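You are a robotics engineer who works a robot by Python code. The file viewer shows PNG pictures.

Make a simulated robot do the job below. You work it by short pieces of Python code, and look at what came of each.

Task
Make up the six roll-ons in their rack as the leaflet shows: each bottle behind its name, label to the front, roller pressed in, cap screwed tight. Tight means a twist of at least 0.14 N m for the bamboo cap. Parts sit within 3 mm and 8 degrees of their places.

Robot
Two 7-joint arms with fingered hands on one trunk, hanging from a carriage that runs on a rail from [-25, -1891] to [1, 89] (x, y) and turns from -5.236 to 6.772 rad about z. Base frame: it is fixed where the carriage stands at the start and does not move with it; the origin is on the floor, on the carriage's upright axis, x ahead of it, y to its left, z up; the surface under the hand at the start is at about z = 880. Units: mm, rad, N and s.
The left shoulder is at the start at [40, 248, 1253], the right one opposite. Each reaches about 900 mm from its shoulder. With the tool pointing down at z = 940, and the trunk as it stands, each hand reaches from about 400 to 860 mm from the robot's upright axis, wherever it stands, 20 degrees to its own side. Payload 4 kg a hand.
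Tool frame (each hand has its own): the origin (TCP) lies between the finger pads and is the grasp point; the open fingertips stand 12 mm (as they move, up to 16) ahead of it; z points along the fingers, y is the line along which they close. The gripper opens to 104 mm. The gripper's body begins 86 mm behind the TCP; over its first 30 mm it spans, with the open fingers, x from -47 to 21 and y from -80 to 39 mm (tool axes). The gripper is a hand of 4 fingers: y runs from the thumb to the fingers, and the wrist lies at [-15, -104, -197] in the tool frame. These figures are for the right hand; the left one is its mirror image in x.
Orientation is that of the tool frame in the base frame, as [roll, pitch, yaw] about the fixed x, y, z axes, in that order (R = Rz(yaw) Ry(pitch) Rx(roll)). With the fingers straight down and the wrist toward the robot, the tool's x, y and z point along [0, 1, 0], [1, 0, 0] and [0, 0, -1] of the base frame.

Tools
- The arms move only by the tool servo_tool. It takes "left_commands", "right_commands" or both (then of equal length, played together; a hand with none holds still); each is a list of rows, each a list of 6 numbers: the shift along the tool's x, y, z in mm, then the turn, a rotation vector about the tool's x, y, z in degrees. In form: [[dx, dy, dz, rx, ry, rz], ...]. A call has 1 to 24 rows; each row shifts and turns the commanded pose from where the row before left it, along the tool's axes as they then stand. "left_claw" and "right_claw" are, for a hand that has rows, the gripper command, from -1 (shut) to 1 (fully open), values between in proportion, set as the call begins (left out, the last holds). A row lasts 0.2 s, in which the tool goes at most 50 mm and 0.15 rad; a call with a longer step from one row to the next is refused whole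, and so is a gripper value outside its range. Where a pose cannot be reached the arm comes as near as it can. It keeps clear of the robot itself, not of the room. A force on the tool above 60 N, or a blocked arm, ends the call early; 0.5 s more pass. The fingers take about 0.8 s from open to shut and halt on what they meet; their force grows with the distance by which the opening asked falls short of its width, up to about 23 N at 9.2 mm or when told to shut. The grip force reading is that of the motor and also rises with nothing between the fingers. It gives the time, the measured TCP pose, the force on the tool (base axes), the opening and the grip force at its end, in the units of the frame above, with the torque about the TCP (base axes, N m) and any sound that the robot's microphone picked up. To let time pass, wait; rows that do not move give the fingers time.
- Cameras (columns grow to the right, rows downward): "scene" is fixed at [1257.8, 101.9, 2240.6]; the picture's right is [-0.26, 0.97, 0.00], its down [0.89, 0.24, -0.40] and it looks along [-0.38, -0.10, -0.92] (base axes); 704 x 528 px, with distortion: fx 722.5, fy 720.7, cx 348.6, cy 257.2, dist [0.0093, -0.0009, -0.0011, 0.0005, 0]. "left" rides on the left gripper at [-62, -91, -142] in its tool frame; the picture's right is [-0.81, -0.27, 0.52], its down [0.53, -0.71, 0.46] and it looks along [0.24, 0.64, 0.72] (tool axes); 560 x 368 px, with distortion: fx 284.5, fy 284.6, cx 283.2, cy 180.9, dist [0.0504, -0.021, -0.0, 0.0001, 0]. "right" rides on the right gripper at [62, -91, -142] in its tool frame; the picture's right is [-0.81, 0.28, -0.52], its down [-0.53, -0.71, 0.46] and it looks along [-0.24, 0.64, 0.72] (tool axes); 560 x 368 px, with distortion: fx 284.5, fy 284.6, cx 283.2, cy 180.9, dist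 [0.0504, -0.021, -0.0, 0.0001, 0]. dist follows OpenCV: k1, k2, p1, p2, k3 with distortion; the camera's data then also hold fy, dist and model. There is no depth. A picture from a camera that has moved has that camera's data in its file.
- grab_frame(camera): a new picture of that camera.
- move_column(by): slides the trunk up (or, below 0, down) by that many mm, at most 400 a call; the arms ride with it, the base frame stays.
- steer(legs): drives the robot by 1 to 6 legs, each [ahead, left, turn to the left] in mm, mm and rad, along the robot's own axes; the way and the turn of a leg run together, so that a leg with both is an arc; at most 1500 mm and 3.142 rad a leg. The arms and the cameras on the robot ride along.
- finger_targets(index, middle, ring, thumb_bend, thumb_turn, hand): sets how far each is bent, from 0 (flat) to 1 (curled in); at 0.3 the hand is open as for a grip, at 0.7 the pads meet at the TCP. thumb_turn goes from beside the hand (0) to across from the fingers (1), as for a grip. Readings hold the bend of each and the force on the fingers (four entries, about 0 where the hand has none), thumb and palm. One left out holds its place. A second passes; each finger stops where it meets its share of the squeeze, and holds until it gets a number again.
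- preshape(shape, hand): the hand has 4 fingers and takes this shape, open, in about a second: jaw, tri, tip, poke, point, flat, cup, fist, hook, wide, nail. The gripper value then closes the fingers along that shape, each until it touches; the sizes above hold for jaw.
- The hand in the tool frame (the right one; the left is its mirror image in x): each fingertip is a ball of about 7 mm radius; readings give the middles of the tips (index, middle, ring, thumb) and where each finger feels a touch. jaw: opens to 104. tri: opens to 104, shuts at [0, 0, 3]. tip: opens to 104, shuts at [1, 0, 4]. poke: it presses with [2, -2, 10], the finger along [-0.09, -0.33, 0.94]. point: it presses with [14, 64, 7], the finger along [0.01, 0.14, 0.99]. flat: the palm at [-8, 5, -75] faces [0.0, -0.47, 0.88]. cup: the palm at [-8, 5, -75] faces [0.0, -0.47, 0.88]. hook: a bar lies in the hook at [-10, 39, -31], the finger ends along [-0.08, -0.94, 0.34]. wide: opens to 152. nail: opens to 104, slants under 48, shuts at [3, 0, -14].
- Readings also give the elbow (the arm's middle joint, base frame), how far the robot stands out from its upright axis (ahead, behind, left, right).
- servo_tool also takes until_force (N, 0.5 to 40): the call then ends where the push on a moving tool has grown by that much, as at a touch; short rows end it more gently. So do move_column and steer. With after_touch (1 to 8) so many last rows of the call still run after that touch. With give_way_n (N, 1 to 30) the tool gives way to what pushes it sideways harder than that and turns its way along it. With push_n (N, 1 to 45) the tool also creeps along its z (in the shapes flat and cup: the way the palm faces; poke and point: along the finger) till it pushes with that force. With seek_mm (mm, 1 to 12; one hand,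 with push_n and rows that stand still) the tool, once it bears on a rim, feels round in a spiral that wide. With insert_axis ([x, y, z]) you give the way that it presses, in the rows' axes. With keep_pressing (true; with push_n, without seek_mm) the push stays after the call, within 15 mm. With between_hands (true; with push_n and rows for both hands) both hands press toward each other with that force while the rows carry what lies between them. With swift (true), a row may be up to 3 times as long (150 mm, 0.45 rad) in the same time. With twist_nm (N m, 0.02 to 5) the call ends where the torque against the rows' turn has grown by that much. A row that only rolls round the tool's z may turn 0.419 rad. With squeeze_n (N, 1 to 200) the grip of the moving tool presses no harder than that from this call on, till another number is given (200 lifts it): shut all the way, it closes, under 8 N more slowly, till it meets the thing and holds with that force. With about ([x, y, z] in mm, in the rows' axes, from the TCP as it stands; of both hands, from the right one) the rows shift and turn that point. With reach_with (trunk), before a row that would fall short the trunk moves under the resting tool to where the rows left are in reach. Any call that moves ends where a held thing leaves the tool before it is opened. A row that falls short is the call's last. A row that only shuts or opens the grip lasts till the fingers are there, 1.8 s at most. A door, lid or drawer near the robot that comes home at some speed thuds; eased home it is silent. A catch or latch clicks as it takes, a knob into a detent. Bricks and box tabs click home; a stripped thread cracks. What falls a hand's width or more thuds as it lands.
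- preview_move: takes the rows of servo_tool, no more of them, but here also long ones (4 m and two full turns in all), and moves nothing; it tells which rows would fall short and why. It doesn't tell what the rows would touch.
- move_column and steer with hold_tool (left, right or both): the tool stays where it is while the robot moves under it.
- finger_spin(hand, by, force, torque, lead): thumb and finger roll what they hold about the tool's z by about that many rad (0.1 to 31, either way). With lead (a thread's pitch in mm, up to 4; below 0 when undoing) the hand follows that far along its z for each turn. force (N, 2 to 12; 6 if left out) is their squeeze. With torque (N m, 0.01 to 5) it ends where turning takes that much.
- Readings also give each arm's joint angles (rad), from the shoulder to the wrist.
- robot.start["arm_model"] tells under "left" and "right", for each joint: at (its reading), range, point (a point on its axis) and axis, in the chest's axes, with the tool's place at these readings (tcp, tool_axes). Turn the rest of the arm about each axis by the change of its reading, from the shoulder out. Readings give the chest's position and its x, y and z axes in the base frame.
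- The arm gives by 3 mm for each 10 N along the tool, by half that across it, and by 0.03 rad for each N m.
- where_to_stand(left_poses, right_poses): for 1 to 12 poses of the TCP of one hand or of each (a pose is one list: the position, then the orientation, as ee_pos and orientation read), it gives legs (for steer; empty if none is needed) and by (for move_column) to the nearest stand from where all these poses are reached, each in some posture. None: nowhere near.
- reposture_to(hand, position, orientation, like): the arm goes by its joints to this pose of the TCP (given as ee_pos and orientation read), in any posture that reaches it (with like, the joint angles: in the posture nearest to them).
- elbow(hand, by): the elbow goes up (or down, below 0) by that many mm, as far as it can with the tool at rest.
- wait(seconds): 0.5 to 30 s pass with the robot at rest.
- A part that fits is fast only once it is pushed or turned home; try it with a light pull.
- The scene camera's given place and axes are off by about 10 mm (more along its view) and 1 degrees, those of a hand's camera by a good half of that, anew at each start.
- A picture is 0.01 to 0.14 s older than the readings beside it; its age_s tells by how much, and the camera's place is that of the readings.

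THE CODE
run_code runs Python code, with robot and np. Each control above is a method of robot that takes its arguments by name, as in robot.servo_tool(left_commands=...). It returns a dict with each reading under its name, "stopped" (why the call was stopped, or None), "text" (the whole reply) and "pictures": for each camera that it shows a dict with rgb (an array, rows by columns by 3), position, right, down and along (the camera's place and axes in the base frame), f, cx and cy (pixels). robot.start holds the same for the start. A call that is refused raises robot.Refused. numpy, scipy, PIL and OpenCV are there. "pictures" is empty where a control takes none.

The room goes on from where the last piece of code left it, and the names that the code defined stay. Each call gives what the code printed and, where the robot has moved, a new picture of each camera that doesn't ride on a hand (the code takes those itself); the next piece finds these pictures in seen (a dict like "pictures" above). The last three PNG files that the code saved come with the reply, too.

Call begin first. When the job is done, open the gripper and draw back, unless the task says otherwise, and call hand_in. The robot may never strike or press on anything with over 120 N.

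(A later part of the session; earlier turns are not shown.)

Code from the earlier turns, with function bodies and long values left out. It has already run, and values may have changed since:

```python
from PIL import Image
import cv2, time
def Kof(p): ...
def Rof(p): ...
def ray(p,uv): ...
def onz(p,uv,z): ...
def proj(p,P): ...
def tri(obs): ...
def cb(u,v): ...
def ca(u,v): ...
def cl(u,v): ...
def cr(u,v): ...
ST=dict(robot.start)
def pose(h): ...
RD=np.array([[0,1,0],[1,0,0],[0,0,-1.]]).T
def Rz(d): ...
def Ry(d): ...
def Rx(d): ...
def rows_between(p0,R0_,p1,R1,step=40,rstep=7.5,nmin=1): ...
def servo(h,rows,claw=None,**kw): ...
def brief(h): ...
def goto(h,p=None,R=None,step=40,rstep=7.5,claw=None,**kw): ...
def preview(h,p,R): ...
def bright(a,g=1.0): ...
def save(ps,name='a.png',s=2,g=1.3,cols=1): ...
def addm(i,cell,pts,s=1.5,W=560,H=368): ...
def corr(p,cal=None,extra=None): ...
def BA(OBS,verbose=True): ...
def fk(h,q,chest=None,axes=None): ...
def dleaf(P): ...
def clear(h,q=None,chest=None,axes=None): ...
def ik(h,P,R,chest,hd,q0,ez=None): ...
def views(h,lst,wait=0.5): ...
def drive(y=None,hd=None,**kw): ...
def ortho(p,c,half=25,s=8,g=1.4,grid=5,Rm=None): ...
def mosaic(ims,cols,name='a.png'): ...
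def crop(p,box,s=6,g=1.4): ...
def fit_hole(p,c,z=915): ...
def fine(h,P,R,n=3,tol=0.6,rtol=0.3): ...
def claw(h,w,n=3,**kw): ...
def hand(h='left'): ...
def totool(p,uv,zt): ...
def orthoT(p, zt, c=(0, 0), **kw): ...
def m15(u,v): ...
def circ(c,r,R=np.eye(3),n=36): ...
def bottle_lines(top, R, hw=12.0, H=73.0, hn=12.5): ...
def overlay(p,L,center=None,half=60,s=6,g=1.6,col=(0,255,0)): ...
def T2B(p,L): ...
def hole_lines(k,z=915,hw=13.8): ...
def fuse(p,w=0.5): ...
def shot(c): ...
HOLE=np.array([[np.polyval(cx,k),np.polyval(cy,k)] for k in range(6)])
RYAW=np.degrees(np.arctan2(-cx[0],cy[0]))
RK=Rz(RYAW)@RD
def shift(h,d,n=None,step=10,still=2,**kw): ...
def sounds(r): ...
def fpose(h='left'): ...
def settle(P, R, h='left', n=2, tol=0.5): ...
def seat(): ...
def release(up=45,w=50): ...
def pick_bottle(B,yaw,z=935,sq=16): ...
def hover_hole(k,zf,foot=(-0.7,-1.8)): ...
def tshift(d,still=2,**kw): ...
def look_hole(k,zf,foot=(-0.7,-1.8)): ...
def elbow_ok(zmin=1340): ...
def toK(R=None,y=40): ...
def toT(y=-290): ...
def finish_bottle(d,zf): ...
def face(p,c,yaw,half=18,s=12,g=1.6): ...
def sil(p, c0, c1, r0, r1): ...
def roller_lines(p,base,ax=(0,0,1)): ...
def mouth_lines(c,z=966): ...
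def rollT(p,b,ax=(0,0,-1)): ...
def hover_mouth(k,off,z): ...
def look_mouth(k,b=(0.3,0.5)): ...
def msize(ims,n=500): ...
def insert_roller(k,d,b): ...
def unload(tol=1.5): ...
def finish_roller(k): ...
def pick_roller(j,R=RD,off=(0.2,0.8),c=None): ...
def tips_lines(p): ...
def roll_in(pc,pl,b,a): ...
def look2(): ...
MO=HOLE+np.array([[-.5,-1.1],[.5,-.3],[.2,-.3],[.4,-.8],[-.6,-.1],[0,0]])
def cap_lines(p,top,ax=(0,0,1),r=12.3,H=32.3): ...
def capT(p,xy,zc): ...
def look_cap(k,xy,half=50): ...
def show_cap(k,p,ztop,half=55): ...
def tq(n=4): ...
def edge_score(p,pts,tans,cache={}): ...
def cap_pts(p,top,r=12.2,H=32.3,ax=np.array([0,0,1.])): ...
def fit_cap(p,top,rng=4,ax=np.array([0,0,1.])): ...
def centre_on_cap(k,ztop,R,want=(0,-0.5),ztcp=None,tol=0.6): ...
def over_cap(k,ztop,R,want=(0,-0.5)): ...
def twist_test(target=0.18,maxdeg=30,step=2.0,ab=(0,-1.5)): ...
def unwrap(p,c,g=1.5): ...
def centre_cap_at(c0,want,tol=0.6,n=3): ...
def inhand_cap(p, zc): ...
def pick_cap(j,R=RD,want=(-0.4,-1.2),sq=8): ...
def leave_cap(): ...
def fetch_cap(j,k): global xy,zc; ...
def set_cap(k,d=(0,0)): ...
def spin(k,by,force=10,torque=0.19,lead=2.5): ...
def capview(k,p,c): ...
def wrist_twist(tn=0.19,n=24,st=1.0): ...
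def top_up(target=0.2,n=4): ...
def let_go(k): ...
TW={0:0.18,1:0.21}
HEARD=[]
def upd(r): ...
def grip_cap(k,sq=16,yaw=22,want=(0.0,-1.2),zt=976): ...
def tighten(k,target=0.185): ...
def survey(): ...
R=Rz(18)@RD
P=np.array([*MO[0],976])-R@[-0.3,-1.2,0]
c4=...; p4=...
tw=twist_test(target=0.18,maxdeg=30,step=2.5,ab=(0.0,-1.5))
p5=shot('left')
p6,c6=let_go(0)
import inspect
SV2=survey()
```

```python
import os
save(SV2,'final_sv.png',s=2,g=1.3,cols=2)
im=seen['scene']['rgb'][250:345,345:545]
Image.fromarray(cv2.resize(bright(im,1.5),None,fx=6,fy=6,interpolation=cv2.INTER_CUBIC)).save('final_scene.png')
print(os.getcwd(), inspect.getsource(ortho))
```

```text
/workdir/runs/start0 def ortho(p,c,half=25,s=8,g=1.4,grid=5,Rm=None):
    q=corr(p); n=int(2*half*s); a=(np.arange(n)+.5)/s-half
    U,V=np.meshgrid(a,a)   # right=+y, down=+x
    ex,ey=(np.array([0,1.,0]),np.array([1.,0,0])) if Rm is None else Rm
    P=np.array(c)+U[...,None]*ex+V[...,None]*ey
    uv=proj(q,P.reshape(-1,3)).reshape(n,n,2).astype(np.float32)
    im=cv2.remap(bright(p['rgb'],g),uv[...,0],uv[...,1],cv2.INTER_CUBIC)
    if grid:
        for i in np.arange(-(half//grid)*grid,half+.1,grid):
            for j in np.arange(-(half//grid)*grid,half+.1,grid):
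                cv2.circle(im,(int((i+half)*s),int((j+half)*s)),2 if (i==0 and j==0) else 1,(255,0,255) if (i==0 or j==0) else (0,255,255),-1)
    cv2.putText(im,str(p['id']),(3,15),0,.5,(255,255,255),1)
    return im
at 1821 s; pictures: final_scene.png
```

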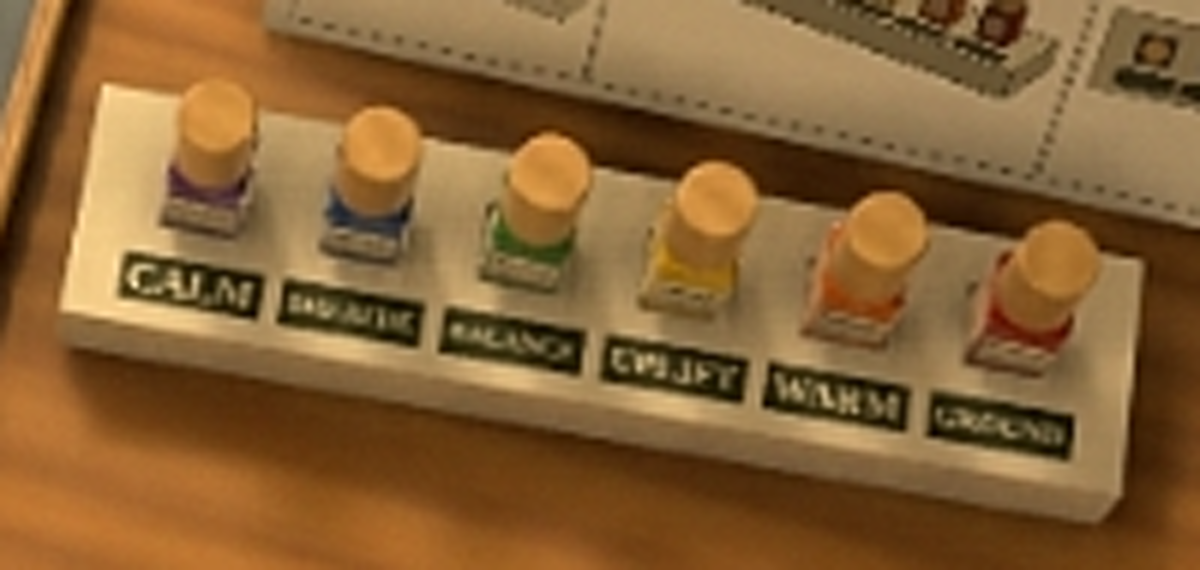

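View /workdir/runs/start0/final_sv.png

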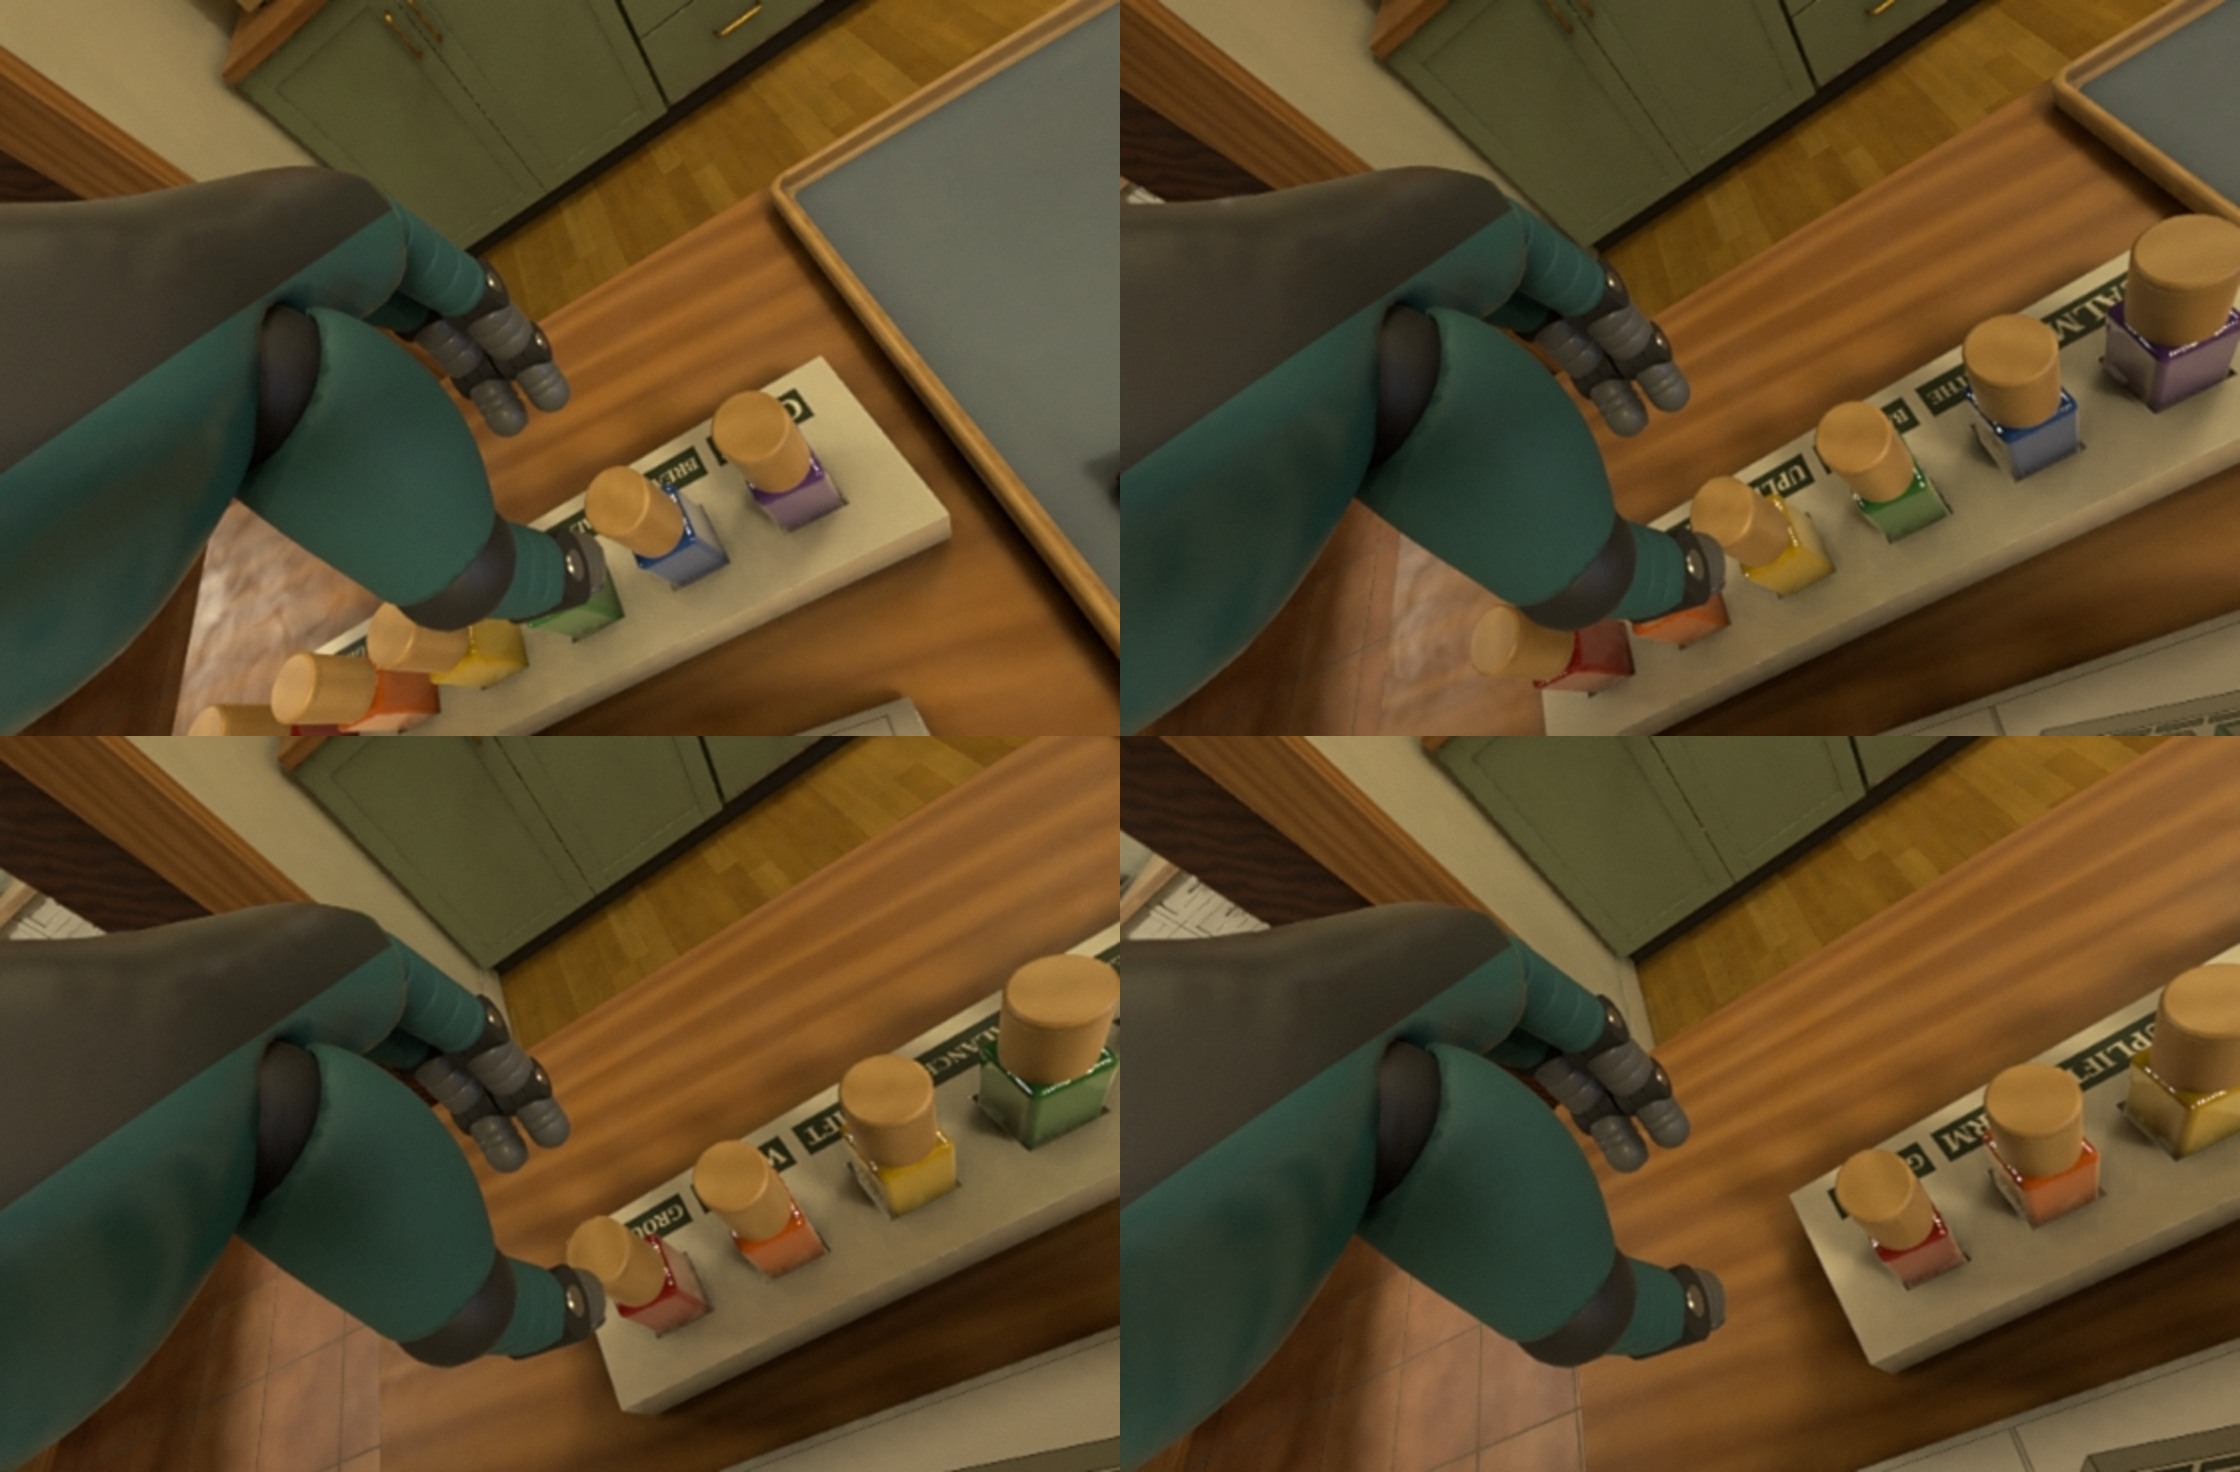

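```python
shift('left',[0,0,25])
goto('left',[765,250,1070],RK); print(clear('left'))
goto('left',[770,100,1090],RK); print(clear('left'))
print(preview('left',[740,-100,1200],RK)['text'])
```

```text
[321, 168, 168, 170]
[261, 181, 180, 180]
every row is in reach
left fingertips at the last pose, as now bent (base frame): [[767.0, -107.0, 1196.0], [766.0, -90.0, 1196.0], [731.0, -75.0, 1256.0], [712.0, -101.0, 1197.0]]
at 1824 s; pictures: scene
```

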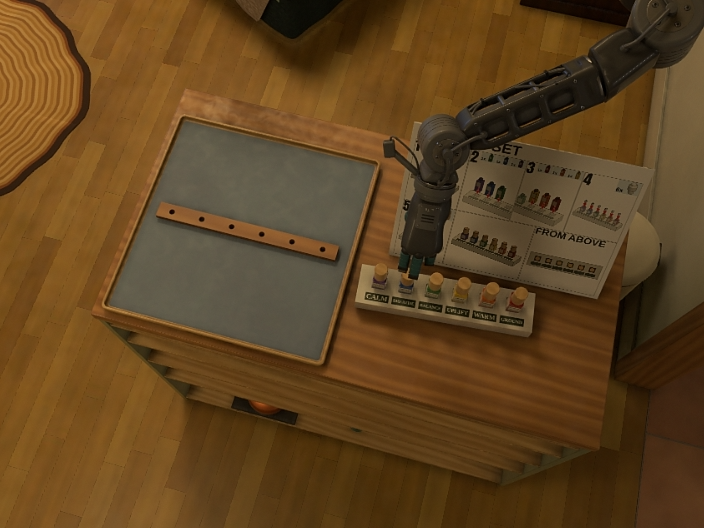

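```python
goto('left',[760,40,1170],RK); print(clear('left'), ST['left_elbow'])
goto('left',[700,-120,1220],RK); print(clear('left'), ST['left_elbow'])
upd(robot.preshape(shape='jaw',hand='left'))
claw('left',104,n=5)
print(pose('right')[0])
r=robot.preshape(shape='jaw',hand='right'); upd(r)
r=robot.wait(seconds=2); upd(r); print(r['text'])
print(RYAW)
yaw=RYAW if abs(RYAW)<0.5 else np.radians(RYAW)
def Rzz(a): return np.array([[np.cos(a),-np.sin(a),0],[np.sin(a),np.cos(a),0],[0,0,1]])
ims=[]
for p in SV2[:2]:
    ims.append(overlay(p,bottle_lines([HOLE[0][0],HOLE[0][1],969.],Rzz(yaw))[2:3],half=45,s=7))
mosaic(ims,2,'calm_chk.png')
print(HEARD)
```

```text
[264, 241, 231, 225] [478.4, 349.1, 1403.3]
[247, 247, 297, 281] [513.9, 223.6, 1392.2]
[ 185.8 -523.9 1282. ]
time_s: 1831.8
left_ee_pos: [699.9, -120.4, 1222.7]
left_orientation: [3.141, -0.004, 1.642]
left_ft_force: [-0.3, -0.2, -1.2]
left_mean force: [0.01, -0.03, 0.13]
left_wrist_torque: [-0.01, 0.0, -0.02]
left_gripper_width: 98.4
left_grasp_force: 0.1
left_shape: jaw
left_bend: [0.31, 0.3, 0.3, 0.33, 0.97]
left_finger forces: [0.1, 0.0, 0.1, 0.1, 0.0, 0.0]
left_fingertips: [[-6.0, 56.4, 3.0], [11.5, 59.5, 4.3], [26.4, 59.8, 0.3], [0.2, -60.7, 2.1]]
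left_joint angles: [1.269, 0.853, -1.244, 1.607, 0.733, -1.607, 1.443]
left_elbow: [512.4, 226.4, 1388.7]
right_ee_pos: [185.8, -523.9, 1282.0]
right_orientation: [2.967, 0.0, 1.004]
right_ft_force: [-0.2, -0.1, -0.2]
right_mean force: [-0.13, -0.07, -0.07]
right_wrist_torque: [0.04, 0.0, 0.01]
right_gripper_width: 100.7
right_grasp_force: 0.1
right_shape: jaw
right_bend: [0.32, 0.3, 0.3, 0.32, 0.97]
right_finger forces: [0.0, 0.1, 0.0, 0.0, 0.1, 0.1]
right_fingertips: [[6.3, 54.2, 3.7], [-11.2, 58.4, 3.2], [-27.0, 58.6, -0.2], [0.4, -61.0, 2.6]]
right_joint angles: [1.805, 1.473, -1.787, 2.255, 1.028, -0.941, 0.829]
right_elbow: [-292.0, -456.4, 1456.2]
trunk travel left (down, up): [-573.0, 190.0]
robot x, y, heading: [1.0, 42.3, -0.707]
stands out: [692.0, 94.0, 551.0, 639.0]
chest position: [1.0, 40.7, 1451.2]
chest axes: [[0.7599, -0.6501, 0.0], [0.6501, 0.7599, 0.0], [0.0, 0.0, 1.0]]
3.839339736338453
[]
at 1832 s; pictures: scene, calm_chk.png
```

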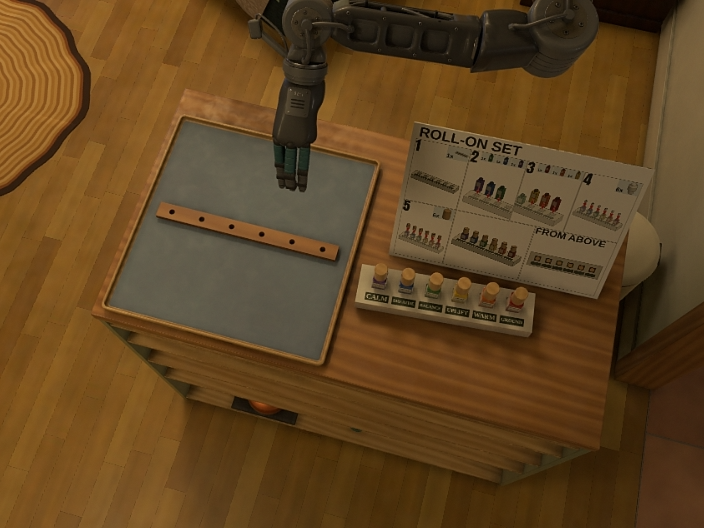

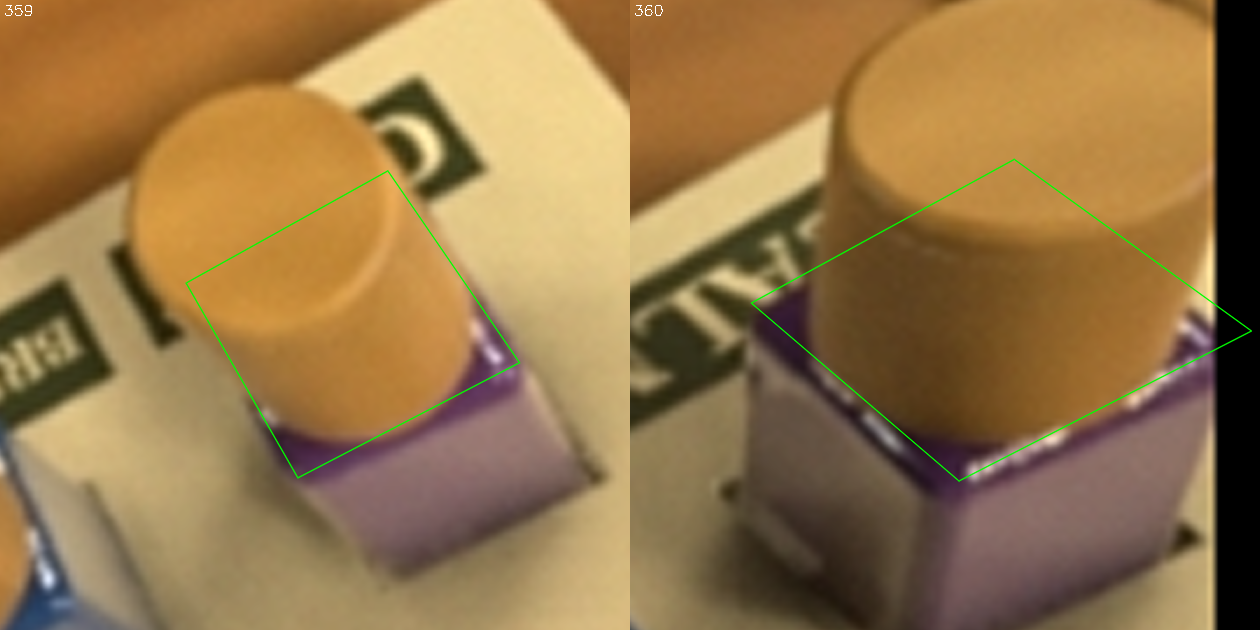

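Request:
hand_in()

```text
Handed in.
```

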